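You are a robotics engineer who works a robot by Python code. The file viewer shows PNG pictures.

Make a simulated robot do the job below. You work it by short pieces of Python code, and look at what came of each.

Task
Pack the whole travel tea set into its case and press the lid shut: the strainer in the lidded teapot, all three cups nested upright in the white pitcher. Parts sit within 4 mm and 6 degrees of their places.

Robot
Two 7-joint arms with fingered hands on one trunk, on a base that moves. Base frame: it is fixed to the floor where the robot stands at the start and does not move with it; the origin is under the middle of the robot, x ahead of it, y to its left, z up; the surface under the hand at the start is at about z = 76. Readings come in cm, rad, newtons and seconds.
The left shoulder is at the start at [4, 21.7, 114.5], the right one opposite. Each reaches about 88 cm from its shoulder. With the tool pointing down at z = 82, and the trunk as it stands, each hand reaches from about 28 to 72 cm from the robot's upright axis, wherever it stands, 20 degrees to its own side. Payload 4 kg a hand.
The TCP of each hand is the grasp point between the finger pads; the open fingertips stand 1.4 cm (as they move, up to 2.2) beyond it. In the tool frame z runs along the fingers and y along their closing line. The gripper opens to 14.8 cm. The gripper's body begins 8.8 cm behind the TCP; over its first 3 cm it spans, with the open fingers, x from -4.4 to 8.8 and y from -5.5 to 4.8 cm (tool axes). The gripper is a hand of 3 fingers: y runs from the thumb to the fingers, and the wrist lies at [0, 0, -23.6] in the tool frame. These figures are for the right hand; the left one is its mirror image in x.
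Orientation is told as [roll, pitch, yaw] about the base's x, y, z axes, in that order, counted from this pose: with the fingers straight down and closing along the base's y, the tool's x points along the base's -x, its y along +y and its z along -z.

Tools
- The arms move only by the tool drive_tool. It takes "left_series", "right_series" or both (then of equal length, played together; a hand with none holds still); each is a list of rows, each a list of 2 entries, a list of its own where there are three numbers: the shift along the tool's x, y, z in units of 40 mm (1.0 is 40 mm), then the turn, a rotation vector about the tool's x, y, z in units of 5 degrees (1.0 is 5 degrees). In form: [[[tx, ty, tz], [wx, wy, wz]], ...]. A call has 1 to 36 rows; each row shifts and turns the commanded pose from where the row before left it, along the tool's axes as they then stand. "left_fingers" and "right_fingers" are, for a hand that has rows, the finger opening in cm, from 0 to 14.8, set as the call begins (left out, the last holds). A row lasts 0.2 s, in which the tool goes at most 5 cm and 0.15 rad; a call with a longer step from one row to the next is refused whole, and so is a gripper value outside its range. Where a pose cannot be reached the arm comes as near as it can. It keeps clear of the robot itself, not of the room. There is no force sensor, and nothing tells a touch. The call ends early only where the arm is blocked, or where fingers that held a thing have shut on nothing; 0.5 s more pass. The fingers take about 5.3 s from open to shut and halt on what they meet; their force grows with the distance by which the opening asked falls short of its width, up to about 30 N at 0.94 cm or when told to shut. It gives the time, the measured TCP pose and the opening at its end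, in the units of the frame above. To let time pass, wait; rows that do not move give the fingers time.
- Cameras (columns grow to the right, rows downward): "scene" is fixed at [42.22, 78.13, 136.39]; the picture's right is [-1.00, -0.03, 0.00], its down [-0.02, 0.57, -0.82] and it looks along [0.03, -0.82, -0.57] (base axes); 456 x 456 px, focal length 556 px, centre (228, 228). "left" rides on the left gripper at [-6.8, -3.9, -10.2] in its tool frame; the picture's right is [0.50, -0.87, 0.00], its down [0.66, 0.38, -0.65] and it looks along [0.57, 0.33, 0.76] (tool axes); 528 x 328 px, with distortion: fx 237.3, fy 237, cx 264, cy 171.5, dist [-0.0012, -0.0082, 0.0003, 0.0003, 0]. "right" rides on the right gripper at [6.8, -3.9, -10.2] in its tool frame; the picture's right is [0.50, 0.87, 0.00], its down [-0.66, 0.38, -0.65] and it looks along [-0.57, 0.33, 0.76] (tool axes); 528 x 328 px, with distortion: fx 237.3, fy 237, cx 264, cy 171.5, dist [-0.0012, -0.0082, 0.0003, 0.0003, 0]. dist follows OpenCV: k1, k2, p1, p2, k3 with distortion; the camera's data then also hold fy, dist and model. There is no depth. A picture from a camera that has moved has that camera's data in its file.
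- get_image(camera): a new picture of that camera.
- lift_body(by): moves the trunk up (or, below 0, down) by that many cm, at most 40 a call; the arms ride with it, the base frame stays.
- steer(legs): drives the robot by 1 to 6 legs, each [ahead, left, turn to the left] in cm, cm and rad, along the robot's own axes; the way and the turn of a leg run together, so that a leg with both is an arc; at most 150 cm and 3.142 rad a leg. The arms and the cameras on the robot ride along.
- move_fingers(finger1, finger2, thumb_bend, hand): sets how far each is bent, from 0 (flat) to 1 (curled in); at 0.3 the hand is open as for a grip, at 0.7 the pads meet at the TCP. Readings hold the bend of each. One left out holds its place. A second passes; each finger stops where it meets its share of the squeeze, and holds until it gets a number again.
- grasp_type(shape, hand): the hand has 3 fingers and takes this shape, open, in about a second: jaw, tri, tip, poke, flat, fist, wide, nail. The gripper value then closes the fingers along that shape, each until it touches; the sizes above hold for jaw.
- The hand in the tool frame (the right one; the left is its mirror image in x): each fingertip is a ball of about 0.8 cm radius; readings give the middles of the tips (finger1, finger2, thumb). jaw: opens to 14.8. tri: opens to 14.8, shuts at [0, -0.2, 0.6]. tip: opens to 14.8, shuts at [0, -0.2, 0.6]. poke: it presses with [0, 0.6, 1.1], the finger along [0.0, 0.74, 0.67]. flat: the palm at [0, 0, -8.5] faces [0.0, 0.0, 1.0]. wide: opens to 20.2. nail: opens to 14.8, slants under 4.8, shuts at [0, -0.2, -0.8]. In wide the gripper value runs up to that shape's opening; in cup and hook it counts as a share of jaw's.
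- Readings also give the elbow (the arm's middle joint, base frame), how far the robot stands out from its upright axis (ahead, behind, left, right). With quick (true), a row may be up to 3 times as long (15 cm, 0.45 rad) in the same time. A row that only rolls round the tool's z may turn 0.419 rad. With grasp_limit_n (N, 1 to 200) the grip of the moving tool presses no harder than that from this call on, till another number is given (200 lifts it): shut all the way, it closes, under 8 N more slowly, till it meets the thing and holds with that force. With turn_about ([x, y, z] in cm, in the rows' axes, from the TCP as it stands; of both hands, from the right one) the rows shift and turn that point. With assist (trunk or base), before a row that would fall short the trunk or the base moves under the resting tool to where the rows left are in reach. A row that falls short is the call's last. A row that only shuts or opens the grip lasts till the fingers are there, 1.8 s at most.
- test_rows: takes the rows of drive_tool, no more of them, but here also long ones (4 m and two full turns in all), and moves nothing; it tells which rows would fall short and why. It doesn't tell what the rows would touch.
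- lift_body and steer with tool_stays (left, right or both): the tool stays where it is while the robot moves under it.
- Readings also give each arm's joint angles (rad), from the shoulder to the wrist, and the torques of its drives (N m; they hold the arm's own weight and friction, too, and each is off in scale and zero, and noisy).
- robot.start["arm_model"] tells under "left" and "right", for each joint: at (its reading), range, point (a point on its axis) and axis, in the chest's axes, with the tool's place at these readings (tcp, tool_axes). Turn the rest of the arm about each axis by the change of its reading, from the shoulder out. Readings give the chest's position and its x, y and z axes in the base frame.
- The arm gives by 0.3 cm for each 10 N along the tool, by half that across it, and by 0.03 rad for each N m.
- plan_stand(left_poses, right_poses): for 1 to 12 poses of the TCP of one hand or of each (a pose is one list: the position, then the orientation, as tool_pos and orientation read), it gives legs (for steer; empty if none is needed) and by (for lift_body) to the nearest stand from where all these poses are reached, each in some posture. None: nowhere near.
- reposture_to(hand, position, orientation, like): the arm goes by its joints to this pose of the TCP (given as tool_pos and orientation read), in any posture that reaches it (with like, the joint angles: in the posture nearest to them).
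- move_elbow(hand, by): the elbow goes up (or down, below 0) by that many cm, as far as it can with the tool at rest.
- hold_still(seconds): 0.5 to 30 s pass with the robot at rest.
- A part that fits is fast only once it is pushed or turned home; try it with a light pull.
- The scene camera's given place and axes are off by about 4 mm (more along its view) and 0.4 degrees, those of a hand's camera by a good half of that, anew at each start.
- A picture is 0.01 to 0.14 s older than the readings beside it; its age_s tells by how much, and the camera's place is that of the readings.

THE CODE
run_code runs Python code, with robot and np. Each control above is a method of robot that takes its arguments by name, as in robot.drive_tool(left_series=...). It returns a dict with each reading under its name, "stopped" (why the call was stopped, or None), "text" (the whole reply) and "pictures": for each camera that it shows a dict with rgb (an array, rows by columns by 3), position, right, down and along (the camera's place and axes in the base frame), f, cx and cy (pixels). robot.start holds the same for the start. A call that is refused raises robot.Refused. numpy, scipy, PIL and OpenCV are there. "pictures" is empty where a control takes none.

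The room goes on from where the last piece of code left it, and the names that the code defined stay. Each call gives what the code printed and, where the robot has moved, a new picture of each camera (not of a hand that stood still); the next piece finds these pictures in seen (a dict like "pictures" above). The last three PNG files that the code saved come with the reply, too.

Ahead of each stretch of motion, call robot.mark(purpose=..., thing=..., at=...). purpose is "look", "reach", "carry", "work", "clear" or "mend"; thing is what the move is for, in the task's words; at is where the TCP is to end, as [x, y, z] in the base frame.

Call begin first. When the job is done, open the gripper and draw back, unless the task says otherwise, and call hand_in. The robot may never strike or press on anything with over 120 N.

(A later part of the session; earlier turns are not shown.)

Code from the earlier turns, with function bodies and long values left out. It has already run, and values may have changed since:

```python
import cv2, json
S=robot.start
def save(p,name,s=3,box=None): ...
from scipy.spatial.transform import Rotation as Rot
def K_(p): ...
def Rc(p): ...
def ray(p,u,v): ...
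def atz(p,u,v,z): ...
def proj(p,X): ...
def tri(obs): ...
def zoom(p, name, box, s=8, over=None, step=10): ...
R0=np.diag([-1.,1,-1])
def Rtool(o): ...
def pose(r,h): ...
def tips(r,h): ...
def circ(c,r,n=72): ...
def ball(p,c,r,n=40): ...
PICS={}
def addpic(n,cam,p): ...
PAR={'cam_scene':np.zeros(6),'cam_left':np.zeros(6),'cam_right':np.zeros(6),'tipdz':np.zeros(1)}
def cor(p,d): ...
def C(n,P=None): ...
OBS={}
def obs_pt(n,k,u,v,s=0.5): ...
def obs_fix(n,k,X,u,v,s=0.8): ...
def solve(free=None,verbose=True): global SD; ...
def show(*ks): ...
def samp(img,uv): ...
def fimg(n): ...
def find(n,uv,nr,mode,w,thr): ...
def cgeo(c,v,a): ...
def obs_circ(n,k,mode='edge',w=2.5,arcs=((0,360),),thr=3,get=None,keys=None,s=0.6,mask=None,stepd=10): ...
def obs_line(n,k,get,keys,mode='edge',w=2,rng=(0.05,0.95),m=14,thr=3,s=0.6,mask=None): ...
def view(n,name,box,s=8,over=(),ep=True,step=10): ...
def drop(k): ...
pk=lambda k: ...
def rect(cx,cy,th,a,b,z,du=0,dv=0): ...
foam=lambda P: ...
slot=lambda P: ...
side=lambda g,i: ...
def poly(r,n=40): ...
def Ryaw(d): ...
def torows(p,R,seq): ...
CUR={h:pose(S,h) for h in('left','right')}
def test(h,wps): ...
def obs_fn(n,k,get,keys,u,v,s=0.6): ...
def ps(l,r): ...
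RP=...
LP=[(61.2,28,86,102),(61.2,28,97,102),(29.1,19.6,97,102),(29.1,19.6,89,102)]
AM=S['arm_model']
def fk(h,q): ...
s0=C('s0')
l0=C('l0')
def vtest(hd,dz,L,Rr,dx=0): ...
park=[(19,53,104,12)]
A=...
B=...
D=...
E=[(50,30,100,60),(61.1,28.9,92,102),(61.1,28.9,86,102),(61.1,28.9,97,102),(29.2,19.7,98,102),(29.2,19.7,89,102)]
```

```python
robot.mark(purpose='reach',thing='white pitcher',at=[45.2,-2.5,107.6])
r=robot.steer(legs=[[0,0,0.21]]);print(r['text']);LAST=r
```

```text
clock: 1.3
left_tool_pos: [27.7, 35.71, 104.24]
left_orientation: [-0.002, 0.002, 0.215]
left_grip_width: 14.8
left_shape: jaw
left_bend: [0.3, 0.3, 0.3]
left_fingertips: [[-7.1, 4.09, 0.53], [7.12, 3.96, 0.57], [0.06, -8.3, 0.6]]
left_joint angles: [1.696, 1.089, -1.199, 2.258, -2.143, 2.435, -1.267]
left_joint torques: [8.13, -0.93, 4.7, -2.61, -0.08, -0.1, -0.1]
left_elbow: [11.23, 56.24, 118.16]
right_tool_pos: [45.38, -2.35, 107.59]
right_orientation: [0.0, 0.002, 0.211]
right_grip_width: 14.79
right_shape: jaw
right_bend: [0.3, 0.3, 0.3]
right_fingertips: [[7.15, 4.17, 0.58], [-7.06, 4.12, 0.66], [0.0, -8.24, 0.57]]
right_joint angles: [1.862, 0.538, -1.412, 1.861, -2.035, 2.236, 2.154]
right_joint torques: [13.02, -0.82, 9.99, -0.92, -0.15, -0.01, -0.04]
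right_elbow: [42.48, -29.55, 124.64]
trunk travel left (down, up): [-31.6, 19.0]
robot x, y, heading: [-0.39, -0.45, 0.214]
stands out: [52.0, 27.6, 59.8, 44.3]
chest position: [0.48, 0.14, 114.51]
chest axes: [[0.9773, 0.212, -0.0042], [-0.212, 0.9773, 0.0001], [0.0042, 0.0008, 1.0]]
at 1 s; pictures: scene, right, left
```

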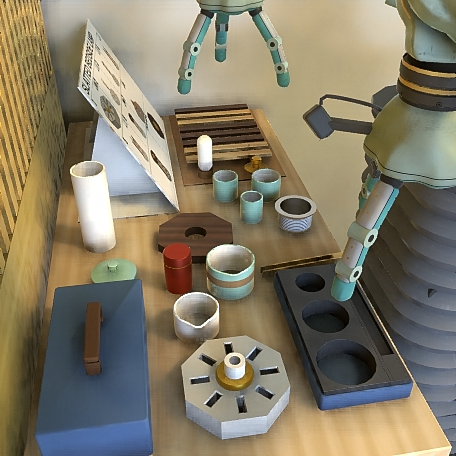

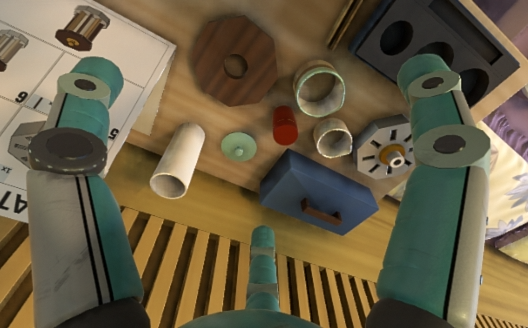

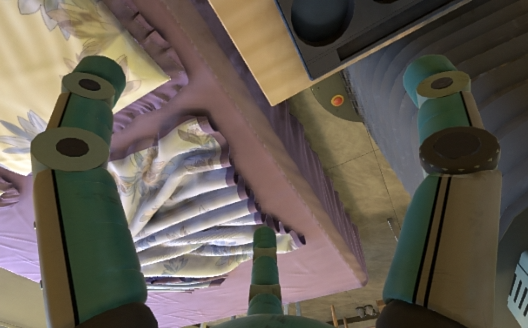

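```python
addpic('s1','scene',seen['scene']);addpic('r1','right',seen['right']);addpic('l1','left',seen['left'])
for h in('left','right'):
    p,R=pose(LAST,h); c=seen[h];print(h,R.T@(c['position']-p))
PAR['cupL']=np.r_[atz(C('s1'),266.3,175.5,80.8),2.71]
fm=lambda u,v:~((u>394)&(u<468)&(v>51)&((v-51)>(u-440)*0.9))
for w in(2.5,1.6):
    for k in('cupL','cupM','cupS'): obs_circ('s1',k,'green',w*.8)
    obs_circ('r1','pot','green',w,arcs=((150,410),));obs_circ('r1','pitcher','ridge',w,arcs=((150,410),))
    obs_circ('r1','caddy','edge',w);obs_circ('r1','plid','edge',w)
    for k in('pkL','pkM','pkS'):
        if k!='pkS': obs_circ('l1',k,'edge',w,get=pk(k),keys=[k,'foamz'])
        obs_circ('r1',k,'up',w,get=pk(k),keys=[k,'foamz'],mask=fm)
    for i in range(4):
        for n in('r1','l1'): obs_line(n,'slot%d'%i,side(slot,i),['case','slot','foamz'],w=w,m=12 if i%2 else 4,rng=(.05,.95) if i%2 else(.25,.75))
    solve()
CK=['cupL','cupM','cupS','pot','caddy','pitcher','plid','str']
show('cam_scene','cam_left','cam_right','pic_r0','pic_r1','pic_l1',*CK,'pkL','pkM','pkS','foamz','table corner')
def ovs(): return [circ(PAR[k],PAR[k][3]) for k in CK]+[circ(pk(k)(PAR),PAR[k][2]) for k in('pkL','pkM','pkS')]+[poly(foam(PAR)),poly(slot(PAR))]
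view('s1','a.png',(160,160,330,350),7,ovs());view('r1','b.png',(260,0,528,170),5,ovs());zoom(seen['right'],'c.png',(265,50,375,165),11)
```

```text
left [ -6.85  -3.78 -10.22]
right [  7.07  -3.75 -10.33]
few r1 slot0
few l1 slot0
poor: {}
few r1 slot0
few l1 slot0
poor: {}
cam_scene [0.05 0.13 0.77 0.28 0.38 0.12] +- [0.14 0.14 0.22 0.09 0.11 0.11]
cam_left [ 0.17  0.06 -0.08 -0.04 -0.12 -0.08] +- [0.14 0.13 0.12 0.18 0.18 0.14]
cam_right [-0.03 -0.16  0.07  0.11  0.11 -0.36] +- [0.14 0.13 0.12 0.14 0.11 0.11]
pic_r0 [ 0.04 -0.02  0.01  0.03 -0.04 -0.04] +- [0.04 0.04 0.03 0.07 0.07 0.06]
pic_r1 [-0.04  0.01 -0.01 -0.01  0.05 -0.01] +- [0.04 0.04 0.03 0.07 0.07 0.07]
pic_l1 [ 0.01 -0.    0.    0.   -0.04 -0.01] +- [0.04 0.04 0.04 0.07 0.07 0.08]
cupL [ 38.49 -18.59  80.61   2.69] +- [ 1.06 27.4  15.74  0.77]
cupM [ 46.58 -17.86  80.86   2.32] +- [0.09 0.19 0.17 0.01]
cupS [ 41.37 -10.05  81.12   1.96] +- [0.08 0.17 0.16 0.01]
pot [44.59  9.31 81.63  3.61] +- [0.07 0.13 0.15 0.02]
caddy [52.93  9.63 83.25  2.1 ] +- [0.09 0.14 0.15 0.01]
pitcher [49.17 19.23 80.48  3.12] +- [0.08 0.13 0.15 0.02]
plid [63.95  7.63 77.01  3.68] +- [0.12 0.15 0.17 0.02]
str [33.36 -8.41 80.32  3.79] +- [0.09 0.17 0.17 0.03]
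pkL [28.84 27.61  3.86] +- [0.08 0.12 0.02]
pkM [30.68 19.2   3.37] +- [0.07 0.12 0.01]
pkS [32.26 11.88  2.26] +- [0.07 0.13 0.01]
foamz [79.56] +- [0.15]
table corner [17.29 37.34 76.11] +- [0.14 0.16 0.23]
at 1 s; pictures: a.png, b.png, c.png
```

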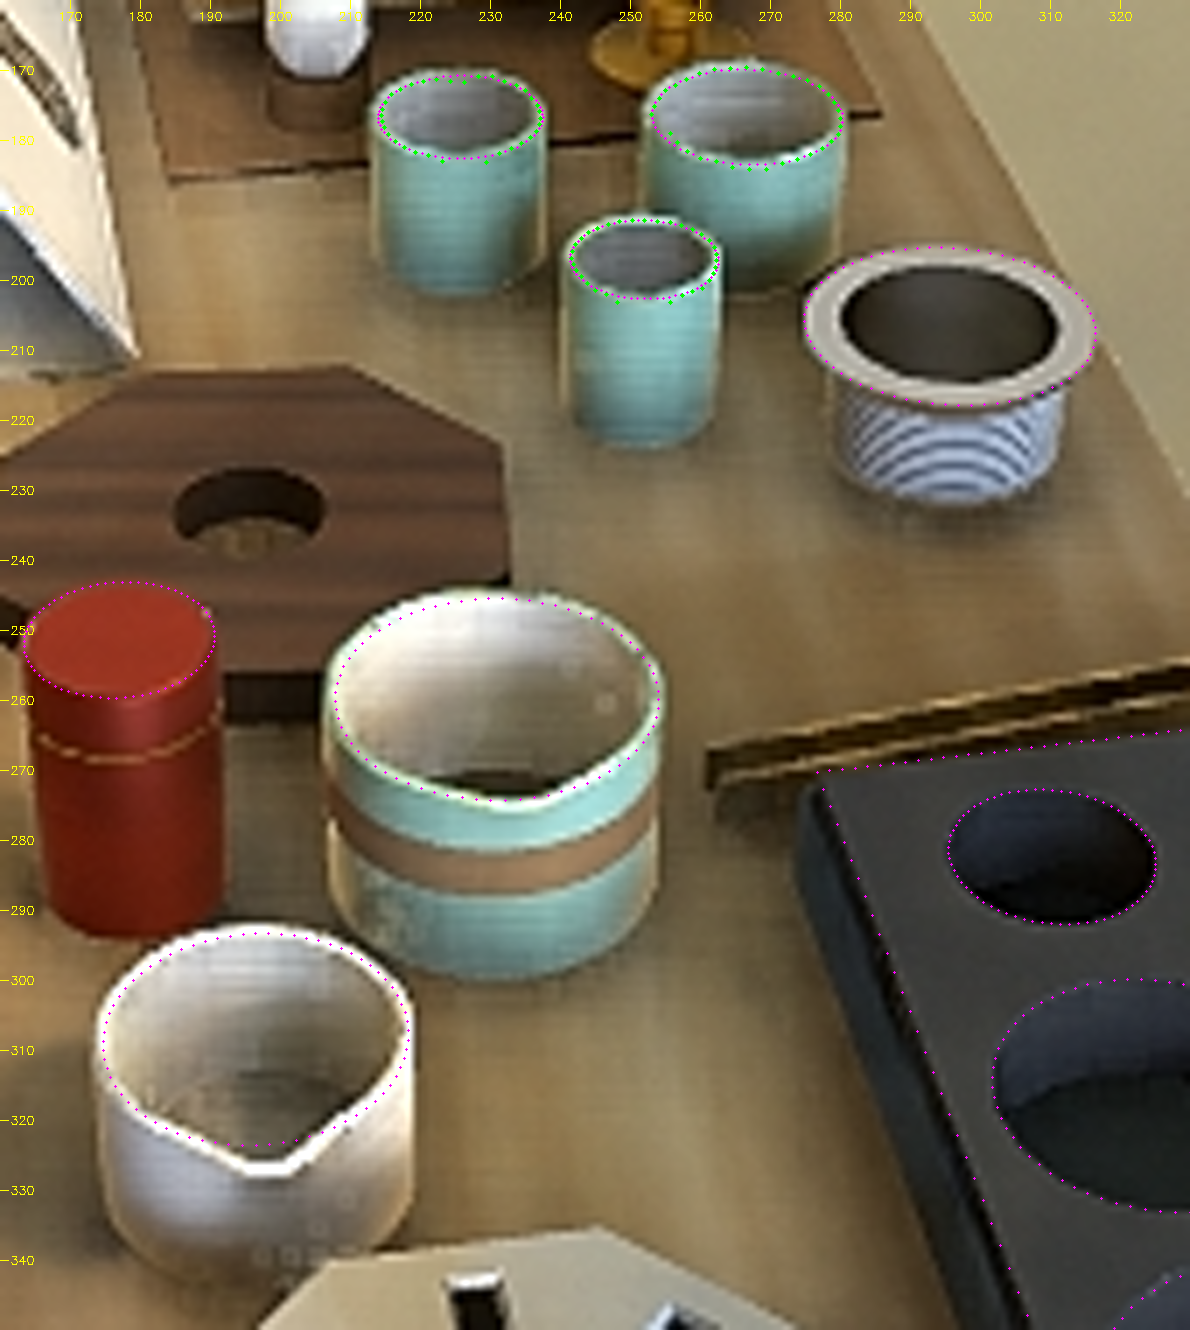

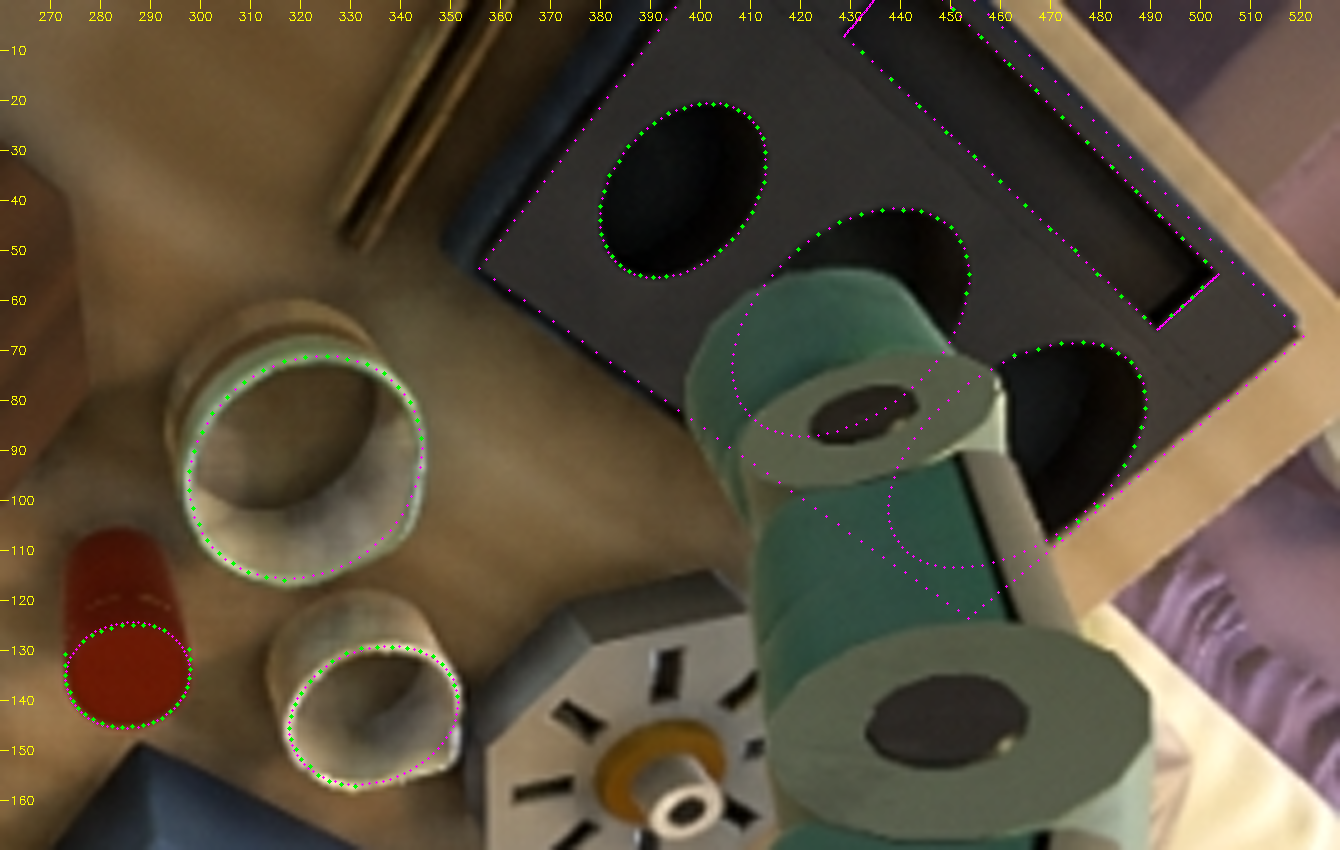

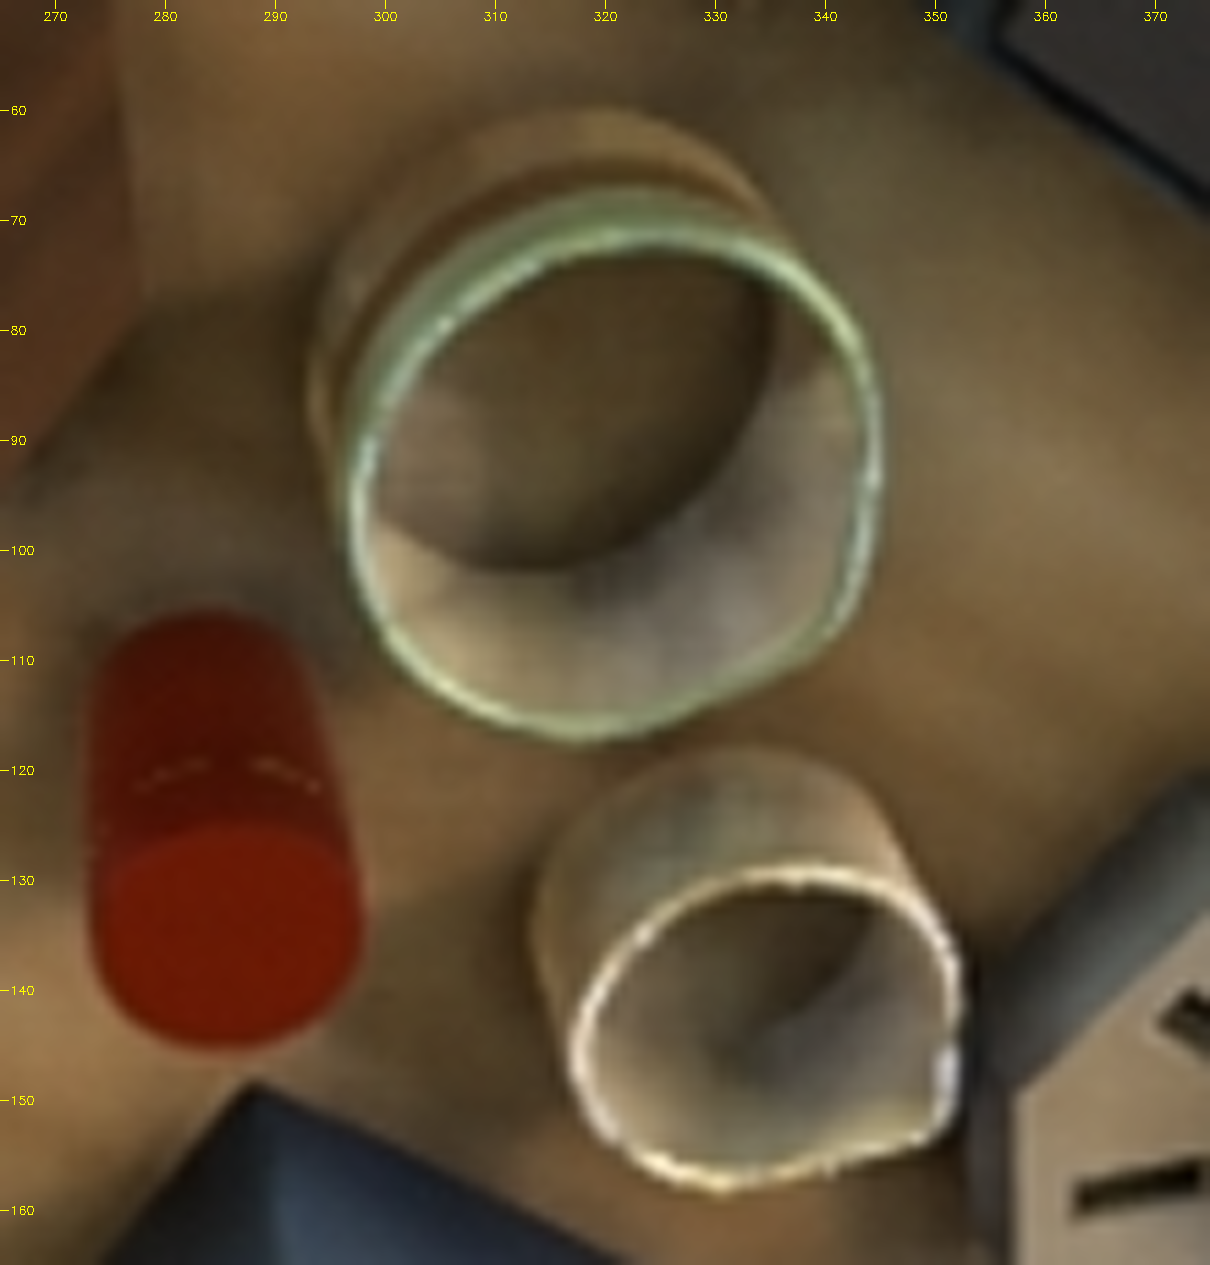

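```python
Rz=Rot.from_euler('z',0.2136).as_matrix()
for a,b in(('r0','r1'),('l0','l1')):
    p,q=PICS[a][1],PICS[b][1];print(Rz@p['position'],q['position'],Rot.from_matrix(Rc(q).T@Rc(p)).as_rotvec()*1000)
g=robot.get_image(camera='right');print(g.keys(),g['pictures']['right']['position'],g.get('right_tool_pos'))
def mount(h):
    s=1 if h=='right' else -1;e=np.array([s*np.cos(np.pi/6),-.5,0]);t=np.radians(40.8)
    al=-e*np.sin(t)+[0,0,np.cos(t)];dn=-e*np.cos(t)-[0,0,np.sin(t)];return e*7.82+[0,0,-10.24],np.array([np.cross(dn,al),dn,al])
def tcp_from_cam(p,h):
    m,M=mount(h);R=Rc(cor(p,np.zeros(6))).T@M;return p['position']-R@m,R
def eul(R): return Rot.from_matrix(R@R0).as_euler('xyz')
for n,rr in(('r0',S),('r1',LAST),('l0',S),('l1',LAST)):
    h=PICS[n][0];p,R=tcp_from_cam(PICS[n][1],h);print(n,p,eul(R)*1000,rr[h+'_tool_pos'],rr[h+'_orientation'])
    f,Rf,_=fk(h,rr[h+'_joint angles']);A_=np.array(rr['chest axes']).T;print('  fk',A_@f+rr['chest position'],eul(A_@Rf)*1000)
```

```text
[ 39.32  -7.45 117.92] [ 39.27  -7.49 117.93] [ -0.75  -0.41 213.49]
[ 35.22  33.55 114.44] [ 35.22  33.5  114.45] [ -0.67  -0.29 212.56]
dict_keys(['stopped', 'text', 'taken', 'pictures']) [ 39.27  -7.49 117.93] None
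r0 [ 43.6  -11.72 107.66] [ 1.14  3.26 -3.02] [43.67, -11.79, 107.59] [0.002, 0.001, 0.0]
  fk [ 43.26 -11.81 107.87] [ 2.54 -1.42 -4.37]
r1 [ 45.05  -2.25 107.67] [  0.35   2.93 210.47] [45.38, -2.35, 107.59] [0.0, 0.002, 0.211]
  fk [ 44.86  -2.5  107.81] [  2.16  -0.13 210.83]
l0 [ 34.73  29.23 104.22] [-0.1   2.66 -0.62] [34.69, 29.16, 104.22] [-0.002, 0.0, 0.001]
  fk [ 34.25  29.11 104.48] [-0.66 -2.82  0.97]
l1 [ 27.75  35.88 104.22] [ -0.79   2.44 211.94] [27.7, 35.71, 104.24] [-0.002, 0.002, 0.215]
  fk [ 27.35  35.62 104.5 ] [  0.25  -2.68 212.58]
at 1 s; pictures: none, as the robot has not moved
```

```python
def getpic(cam): return robot.get_image(camera=cam)['pictures'][cam]
def now(h): return tcp_from_cam(getpic(h),h)
def plan(p0,R0_,wps,v=20,a=45,w=0.62,blend=4,vend=None,dend=3,minrows=1):
    # wps: (x,y,z,yaw_deg[,roll,pitch mrad])
    e=eul(R0_);L=v/w
    y0=e[2]+2*np.pi*np.round((np.radians(wps[0][3])-e[2])/(2*np.pi))
    W=[np.r_[p0,e[0]*L,e[1]*L,y0*L]]
    for q in wps:
        rp=np.array(q[4:6])/1000 if len(q)>4 else np.zeros(2)
        W.append(np.r_[q[:3],rp*L,np.radians(q[3])*L])
    W=np.array(W);pt=[W[0]]
    for i in range(1,len(W)-1):
        d0=W[i]-W[i-1];d1=W[i+1]-W[i];l0_,l1=np.linalg.norm(d0),np.linalg.norm(d1)
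        b=blend[i-1] if hasattr(blend,'__len__') else blend
        b0,b1=b if hasattr(b,'__len__') else (b,b)
        A_=W[i]-d0/l0_*min(b0,l0_*(.9 if i==1 else .5));B_=W[i]+d1/l1*min(b1,l1*(.9 if i==len(W)-2 else .5))
        pt+=list(np.linspace(pt[-1],A_,40)[1:]);t=np.linspace(0,1,25)[1:,None];pt+=list((1-t)**2*A_+2*t*(1-t)*W[i]+t*t*B_)
    pt+=list(np.linspace(pt[-1],W[-1],60)[1:]);pt=np.array(pt)
    d=np.diff(pt,axis=0);ds=np.maximum(np.linalg.norm(d[:,:3],axis=1),np.linalg.norm(d[:,3:],axis=1))+1e-9;s=np.r_[0,np.cumsum(ds)];m=(s[1:]+s[:-1])/2
    vv=np.minimum(v,np.minimum(np.sqrt(2*a*m),np.sqrt(2*a*(s[-1]-m))))
    if vend: vv=np.minimum(vv,np.sqrt(vend**2+2*a*np.maximum(0,s[-1]-dend-m)))
    t=np.r_[0,np.cumsum(ds/np.maximum(vv,1e-3))];n=max(minrows,int(np.ceil(t[-1]/0.2)))
    tt=np.linspace(0,t[-1],n+1)[1:];X=np.stack([np.interp(tt,t,pt[:,j]) for j in range(6)],1)
    return torows(p0,R0_,[(x[:3],Rtool(x[3:]/L)) for x in X])
Z=[[0,0,0],[0,0,0]]
def rep(r,h):
    p,R=now(h);e=eul(R)
    print(h,'t',r['clock'],'stopped',r['stopped'],'| tcp',p,'rp(mrad)',e[:2]*1000,'yaw %.2f'%np.degrees(e[2]),'| read',r[h+'_tool_pos'],'grip',r[h+'_grip_width'],'\n   tips',r[h+'_fingertips'],'q',r[h+'_joint angles'],'\n   tq',r[h+'_joint torques'],'chest',r['chest position'])
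def go(h,wps,fingers=None,lim=None,other=None,pre=0,post=0,chk=True,**k):
    global LAST
    kw={h+'_series':[Z]*pre+plan(*now(h),wps,**k)+[Z]*post}
    if fingers is not None: kw[h+'_fingers']=fingers
    if other:
        o='left' if h=='right' else 'right';kw[o+'_series']=plan(*now(o),other[0],**other[2])
        if other[1] is not None: kw[o+'_fingers']=other[1]
        n=max(len(kw['left_series']),len(kw['right_series']))
        for x in('left_series','right_series'): kw[x]+=[Z]*(n-len(kw[x]))
    if chk:
        t=robot.test_rows(**{x:y for x,y in kw.items() if x.endswith('series')})['text']
        if 'every row is in reach' not in t: raise RuntimeError(t)
    if lim: kw['grasp_limit_n']=lim
    LAST=robot.drive_tool(**kw);rep(LAST,h);return LAST
def grip(h,wd,lim=None,n=1):
    global LAST
    kw={h+'_series':[Z]*n,h+'_fingers':wd}
    if lim: kw['grasp_limit_n']=lim
    LAST=robot.drive_tool(**kw);rep(LAST,h);return LAST
NP=[1];RD={}
def snap(h='right'):
    NP[0]+=1;i=NP[0];addpic('s%d'%i,'scene',getpic('scene'));addpic(h[0]+str(i),h,getpic(h));RD[i]=LAST;print('pics',i);return 's%d'%i,h[0]+str(i)
robot.mark(purpose='reach',thing='white pitcher',at=[49.2,19.2,81.1])
go('right',[(49.17,19.23,96,5),(49.17,19.23,86,5)],fingers=8.2,blend=[(12,8)],other=([(17,52,104,12)],None,{}))
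sn,rn=snap()
```

```text
right t 4.9 stopped None | tcp [49.21 19.06 85.97] rp(mrad) [ 0.04 -2.8 ] yaw 5.16 | read [49.37, 19.12, 86.03] grip 8.09 
   tips [[4.25, 2.36, 0.54], [-4.12, 2.34, 0.62], [0.0, -4.88, 0.61]] q [1.464, -0.031, -1.559, 1.216, -2.279, 1.873, 2.346] 
   tq [16.21, 0.07, 9.44, 2.13, -0.15, 0.02, -0.12] chest [0.34, 0.37, 114.46]
pics 2
at 5 s; pictures: scene, right, left
```

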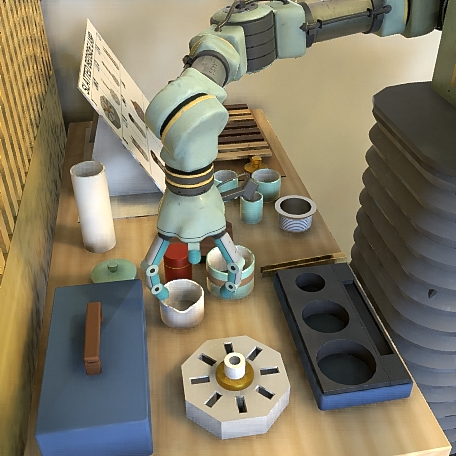

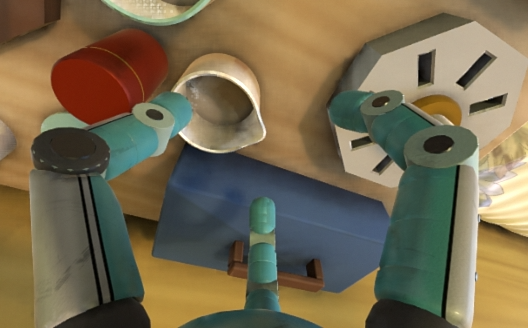

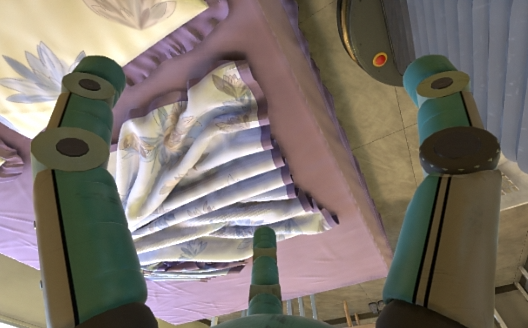

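```python
print(LAST['text'])
ov=ovs()+[ball(C(sn),t,0.8) for t in tips(LAST,'right')]
view(sn,'a.png',(80,160,330,400),5,ov);view(rn,'b.png',(0,0,528,328),3,ovs()[3:7],step=50)
zoom(LAST['pictures']['scene'],'c.png',(80,160,330,400),5)
```

```text
clock: 4.9
left_tool_pos: [16.82, 51.9, 104.17]
left_orientation: [-0.002, 0.0, 0.215]
left_grip_width: 14.8
left_shape: jaw
left_bend: [0.3, 0.3, 0.3]
left_fingertips: [[-7.1, 4.09, 0.53], [7.12, 3.96, 0.57], [0.06, -8.3, 0.6]]
left_joint angles: [1.82, 1.625, -1.304, 2.15, -2.409, 2.67, -2.108]
left_joint torques: [3.3, -4.67, 5.09, -1.18, -0.05, 0.06, -0.09]
left_elbow: [-7.76, 58.07, 115.49]
right_tool_pos: [49.37, 19.12, 86.03]
right_orientation: [0.001, -0.001, 0.089]
right_grip_width: 8.09
right_shape: jaw
right_bend: [0.48, 0.48, 0.48]
right_fingertips: [[4.25, 2.36, 0.54], [-4.12, 2.34, 0.62], [0.0, -4.88, 0.61]]
right_joint angles: [1.464, -0.031, -1.559, 1.216, -2.279, 1.873, 2.346]
right_joint torques: [16.21, 0.07, 9.44, 2.13, -0.15, 0.02, -0.12]
right_elbow: [43.12, -8.53, 110.68]
left joints allow a turn about the tool's z of: [0.873, -5.061]
right joints allow a turn about the tool's z of: [0.873, -5.411]
trunk travel left (down, up): [-31.6, 19.0]
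robot x, y, heading: [-0.39, -0.45, 0.214]
stands out: [59.8, 27.6, 65.2, 27.6]
chest position: [0.34, 0.37, 114.46]
chest axes: [[0.9774, 0.2115, -0.0037], [-0.2115, 0.9774, -0.0024], [0.0031, 0.0032, 1.0]]
Traceback (most recent call last):
  File "code16", line 5, in <module>
    zoom(LAST['pictures']['scene'],'c.png',(80,160,330,400),5)
         ~~~~~~~~~~~~~~~~^^^^^^^^^
KeyError: 'scene'
at 5 s; pictures: a.png, b.png
```

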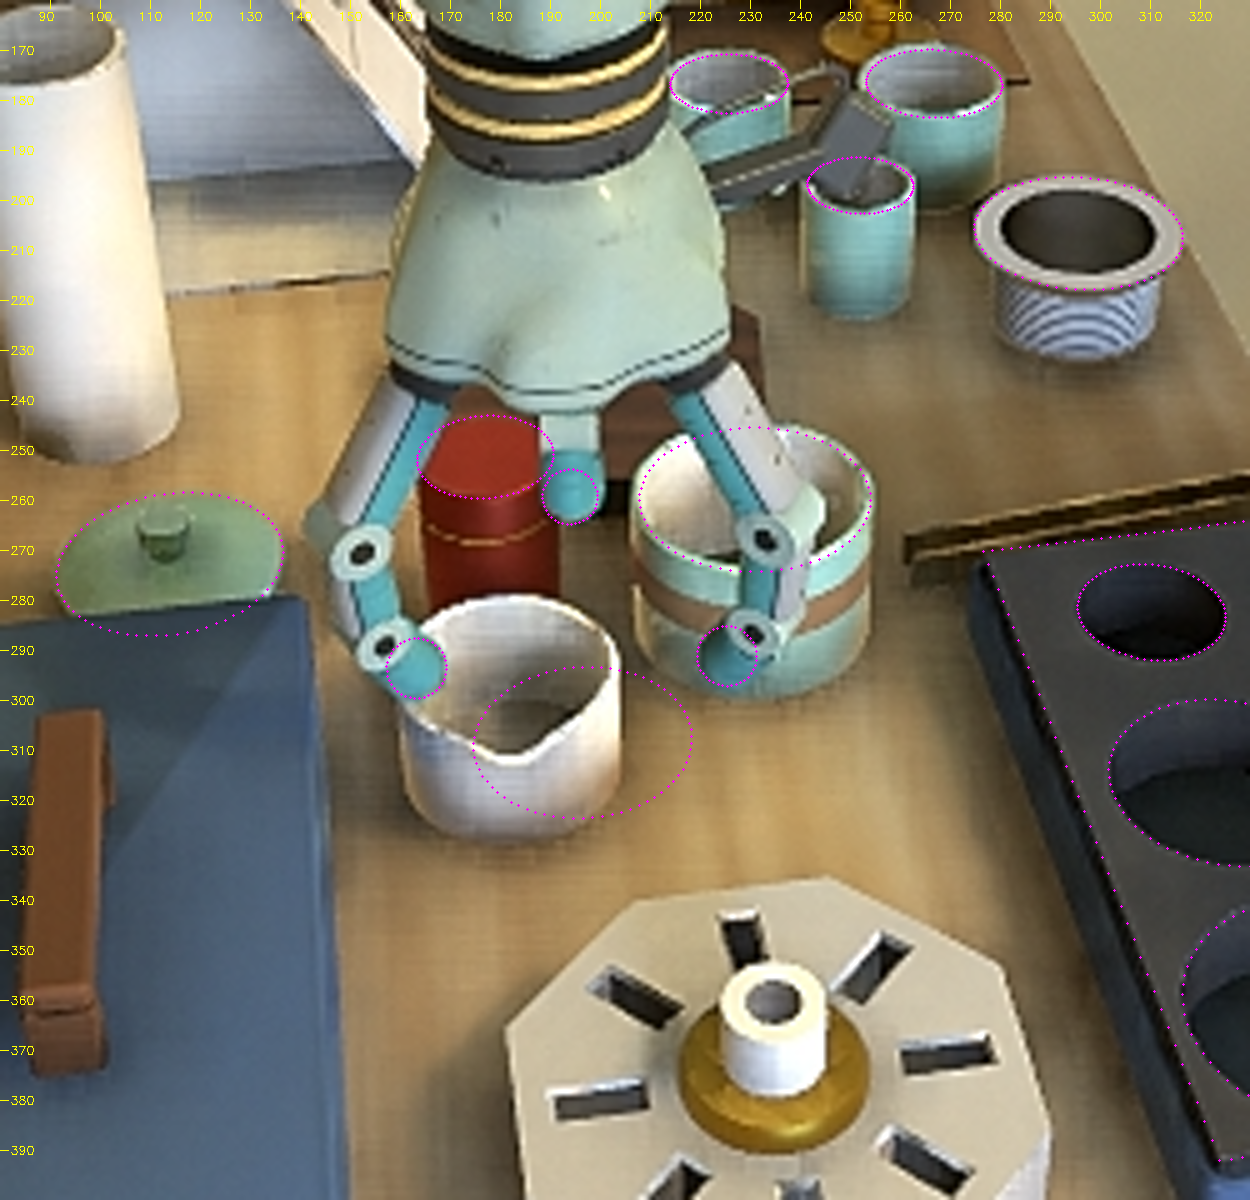

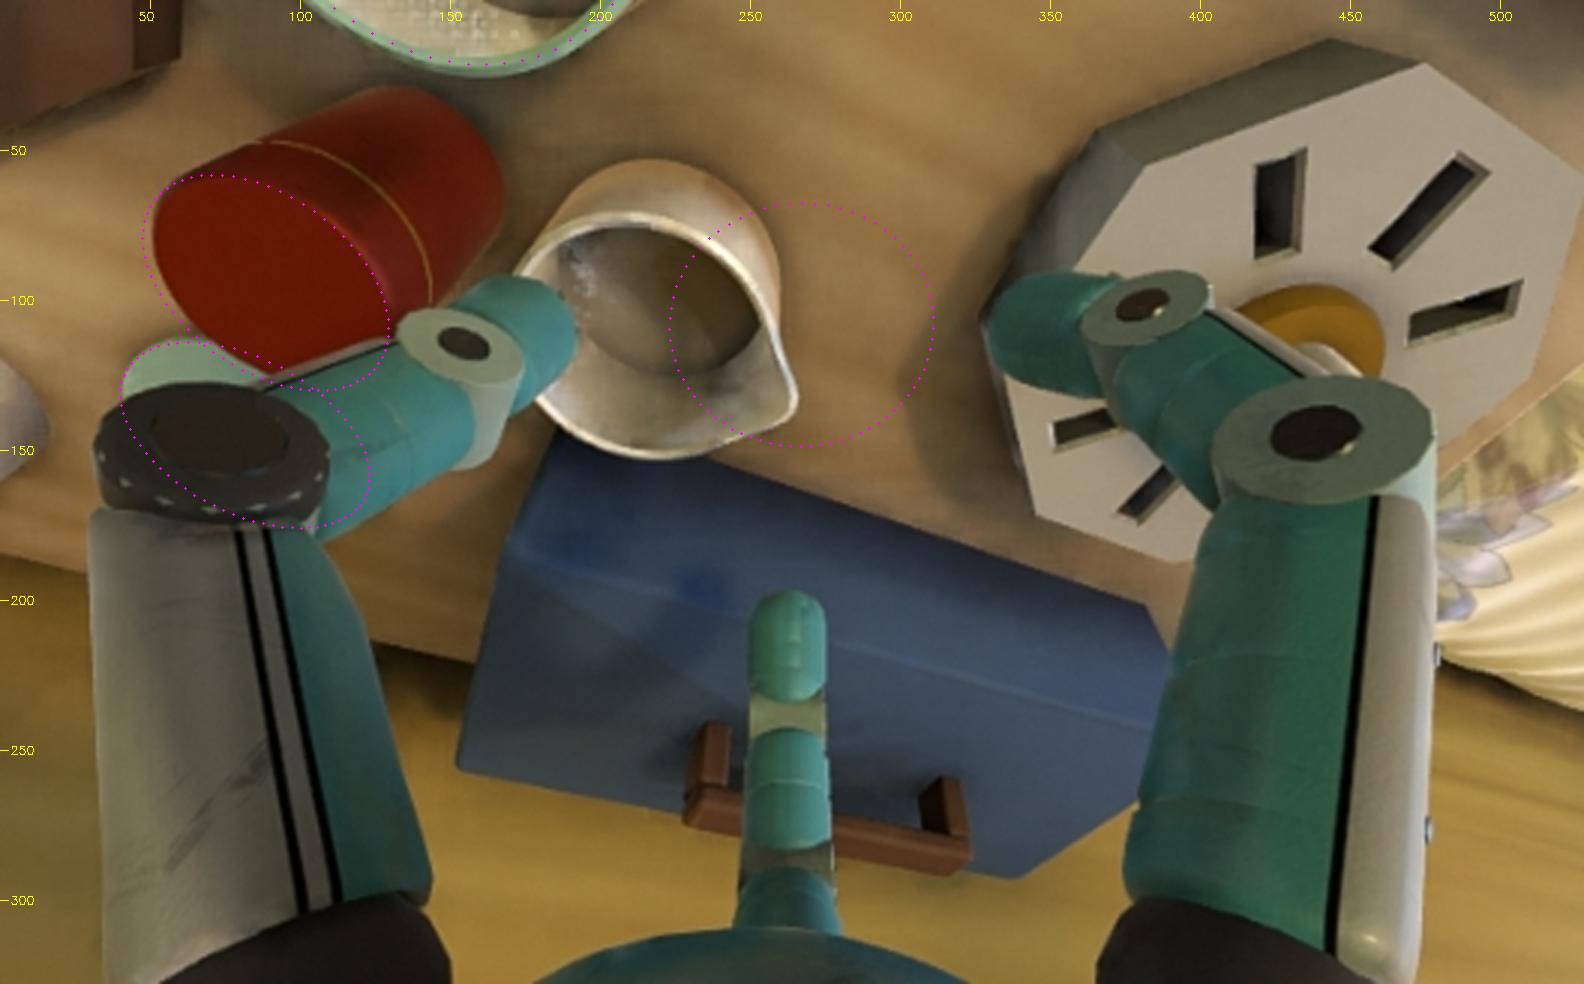

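```python
PAR['pit2']=np.r_[atz(C('s2'),182,294.5,80.5),3.12]
# lamp base top as a fixed landmark: cx,cy,z,theta,R
o=[atz(C('s0'),*uv,79.3) for uv in((245.5,335.5),(280.5,353),(290,386),(267,415.5),(221.5,421.5),(186,399),(181.5,365.5),(206.5,340))]
c=np.mean(o,0);PAR['oct']=np.r_[c,np.arctan2(*(o[0]-c)[[1,0]]),np.mean(np.linalg.norm(o-c,axis=1))]
def octv(P):
    v=P['oct'];a=v[3]-np.arange(8)*np.pi/4;return np.stack([v[0]+v[4]*np.cos(a),v[1]+v[4]*np.sin(a),v[2]+0*a],1)
for i,uv in enumerate(((245.5,335.5),(280.5,353),(290,386),(267,415.5),(221.5,421.5),(186,399),(181.5,365.5),(206.5,340))): obs_fn('s0','oc%d'%i,lambda P,i=i:octv(P)[i],['oct'],*uv,s=1)
for i,uv in((0,(475,20.7)),(7,(381.5,55.3)),(5,(345,171.5))): obs_fn('r2','oc%d'%i,lambda P,i=i:octv(P)[i],['oct'],*uv,s=1)
solve(['oct'])
def obs_oct(n,sides,w=2,mask=None):
    for i in sides: obs_line(n,'oct%d'%i,side(octv,i),['oct'],w=w,m=5,rng=(.15,.85),mask=mask,thr=5)
for w in(3,1.8):
    obs_circ('s2','pit2','ridge',w*.7,arcs=((150,240),(30,60)));obs_circ('r2','pit2','ridge',w*1.3,arcs=((140,260),(345,415)))
    obs_circ('r2','caddy','edge',w*1.5,arcs=((240,370),));obs_circ('r2','pot','green',w*1.3)
    obs_oct('s2',range(8),w*.8);obs_oct('r2',(0,7,4,5),w,mask=lambda u,v:(v<85)|((v>135)&(u<392)));obs_oct('r1',(7,6,5),w,mask=lambda u,v:u<406);obs_oct('l0',(1,2,3,4),w)
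    solve()
show('cam_scene','cam_right','pic_r2','oct','pit2','caddy','pot','pkS','foamz')
CK=['cupL','cupM','cupS','pot','caddy','pit2','plid','str']
view('r2','b.png',(0,0,528,328),3,ovs()[3:7]+[poly(octv(PAR),10)],step=50)
p,R=tcp_from_cam(PICS['r2'][1],'right')
for nme,a in(('f1 PIP',(233,268)),('f1 DIP',(230.5,287)),('f2 PIP',(152.3,270.7)),('f2 DIP',(157,289.3))):
    ang=np.radians(30 if nme[1]=='1' else 150);e=R@[np.cos(ang),np.sin(ang),0];nn=np.cross(e,[0,0,1]);nn*=np.sign(nn[1])
    c=C('s2');d=ray(c,*a);t=((p+0.93*nn-c['position'])@nn)/(d@nn);X=c['position']+t*d-p;print(nme,'r',X@e,'above tcp',X[2])
```

```text
poor: {('r2', 'oc0'): 86.6, ('r2', 'oc7'): 59.8, ('r2', 'oc5'): 18.4}
few r2 oct0
few r2 oct7
few r2 oct4
few l0 oct1
few l0 oct2
few l0 oct4
poor: {('r2', 'oc0'): 85.6, ('r2', 'oc7'): 59.0, ('r2', 'oc5'): 19.5, ('r2', 'caddy'): 1.8, ('r2', 'pot'): 2.2, ('s2', 'oct3'): 2.6, ('s2', 'oct4'): 2.8, ('s2', 'oct5'): 1.6, ('s2', 'oct6'): 3.3, ('r1', 'oct5'): 2.3, ('l0', 'oct3'): 2.1}
few s2 oct3
few s2 oct4
few s2 oct6
few r2 oct0
few r2 oct4
few l0 oct1
few l0 oct2
few l0 oct3
few l0 oct4
poor: {('s0', 'slot0'): 1.4, ('r2', 'oc0'): 85.7, ('r2', 'oc7'): 59.1, ('r2', 'oc5'): 19.6, ('s2', 'oct5'): 1.5, ('r2', 'oct7'): 1.4}
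cam_scene [0.   0.14 0.67 0.29 0.35 0.13] +- [0.13 0.13 0.16 0.08 0.11 0.1 ]
cam_right [-0.07 -0.13 -0.02 -0.03  0.21 -0.33] +- [0.11 0.12 0.1  0.11 0.09 0.11]
pic_r2 [ 0.01  0.01 -0.02 -0.01  0.01  0.03] +- [0.04 0.04 0.04 0.08 0.08 0.08]
oct [43.35 28.68 77.43 -1.76  7.37] +- [0.07 0.12 0.12 0.01 0.03]
pit2 [51.64 16.28 80.36  3.15] +- [0.07 0.12 0.13 0.02]
caddy [52.95  9.54 83.12  2.11] +- [0.07 0.13 0.12 0.01]
pot [44.6   9.23 81.53  3.63] +- [0.07 0.13 0.12 0.01]
pkS [32.22 11.81  2.27] +- [0.07 0.12 0.01]
foamz [79.45] +- [0.12]
f1 PIP r 6.318117771839617 above tcp 4.749541306247792
f1 DIP r 5.97156715456847 above tcp 1.3943653003805991
f2 PIP r 6.599491088287049 above tcp 4.851614944591901
f2 DIP r 6.204912103635163 above tcp 1.5349018378562675
at 5 s; pictures: b.png
```

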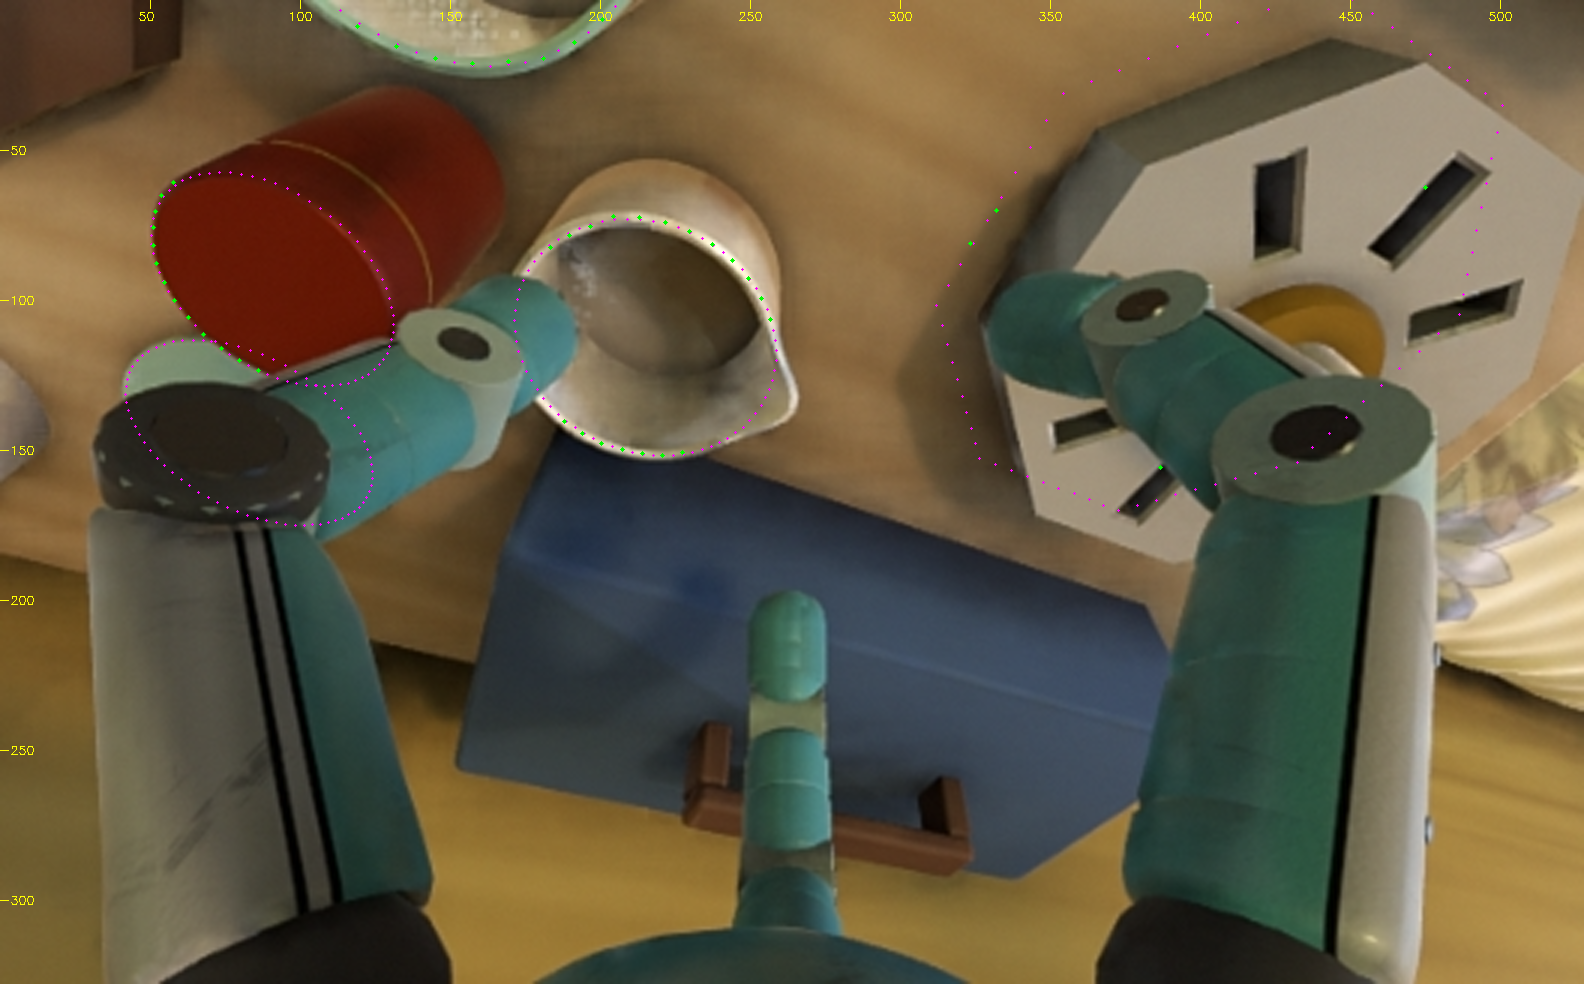

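```python
for ok in [o for o in OBS if o[1].startswith('oct') and o[1]!='oct hole' or (o[0]=='r2' and o[1].startswith('oc'))]: OBS.pop(ok)
for i,uv in((2,(475,20.7)),(1,(381.5,55.3)),(7,(345,171.5)),(6,(391,187.7))): obs_fn('r2','oc%d'%i,lambda P,i=i:octv(P)[i],['oct'],*uv,s=1)
PAR['oct']=np.r_[np.mean(o,0),-1.76,7.1];solve(['oct']);show('oct')
for w in(2.5,1.8):
    obs_circ('r2','pit2','ridge',w,arcs=((140,260),(345,415)))
    obs_circ('r2','caddy','edge',w,arcs=((240,370),));obs_circ('r2','pot','green',w*1.3)
    obs_oct('s2',range(8),w*.8);obs_oct('r2',(1,2,3,6,7),w,mask=lambda u,v:(v<85)|((v>135)&(u<392)));obs_oct('r1',(0,1,7,6),w,mask=lambda u,v:u<406);obs_oct('l0',(1,2,3,4),w)
    solve()
show('cam_scene','cam_right','cam_left','pic_r2','oct','pit2','caddy','pot','pkS','foamz','table corner')
view('r2','b.png',(0,0,528,328),3,ovs()[3:7]+[poly(octv(PAR),10)],step=50)
ov=[circ(np.r_[PAR[k][:2],75.9],PAR[k][3]+d) for k,d in(('caddy',0),('pot',.1),('cupS',.12),('cupM',.12))]+[circ(np.r_[PAR[k][:2],76.9],PAR[k][2]) for k in('pkL','pkM','pkS')]+[poly(np.c_[octv(PAR)[:,:2],np.full(8,75.9)],20)]
view('s1','a.png',(155,185,385,445),5,ov,ep=False)
```

```text
poor: {('r2', 'oc2'): 63.3, ('r2', 'oc1'): 79.5, ('r2', 'oc7'): 23.8, ('r2', 'oc6'): 24.3}
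oct [43.37 31.26 80.52 -1.76  7.02] +- [0.04 0.08 0.1  0.01 0.04]
few s2 oct6
few r2 oct1
few r2 oct2
few r2 oct3
few r2 oct6
few r2 oct7
few r1 oct0
few r1 oct1
few l0 oct2
few l0 oct3
few l0 oct4
poor: {('s0', 'tip1'): 1.4, ('r2', 'oc2'): 60.7, ('r2', 'oc1'): 78.1, ('r2', 'oc7'): 26.0, ('r2', 'oc6'): 25.9, ('s2', 'oct3'): 2.5, ('s2', 'oct4'): 2.1, ('s2', 'oct5'): 1.7}
few s2 oct3
few s2 oct4
few s2 oct6
few r2 oct1
few r2 oct2
few r2 oct3
few r2 oct6
few r2 oct7
few r1 oct0
few r1 oct1
few l0 oct3
few l0 oct4
poor: {('s0', 'tip1'): 1.4, ('r2', 'oc2'): 60.3, ('r2', 'oc1'): 77.9, ('r2', 'oc7'): 26.1, ('r2', 'oc6'): 25.7, ('r1', 'oct7'): 1.7, ('l0', 'oct2'): 1.8}
cam_scene [0.02 0.16 0.66 0.27 0.37 0.11] +- [0.13 0.13 0.16 0.08 0.11 0.1 ]
cam_right [-0.09 -0.13 -0.03 -0.03  0.21 -0.32] +- [0.11 0.12 0.1  0.12 0.09 0.11]
cam_left [ 0.18  0.01 -0.15  0.   -0.07 -0.17] +- [0.14 0.13 0.12 0.18 0.17 0.13]
pic_r2 [ 0.01  0.02 -0.02 -0.02 -0.01  0.04] +- [0.04 0.04 0.04 0.08 0.08 0.08]
oct [43.31 31.08 80.3  -1.76  7.02] +- [0.07 0.12 0.13 0.01 0.03]
pit2 [51.65 16.27 80.35  3.16] +- [0.07 0.12 0.13 0.02]
caddy [52.96  9.52 83.12  2.11] +- [0.07 0.13 0.12 0.01]
pot [44.61  9.21 81.52  3.63] +- [0.07 0.13 0.12 0.01]
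pkS [32.23 11.79  2.27] +- [0.07 0.12 0.01]
foamz [79.43] +- [0.12]
table corner [17.26 37.36 76.01] +- [0.12 0.16 0.21]
at 5 s; pictures: b.png, a.png
```

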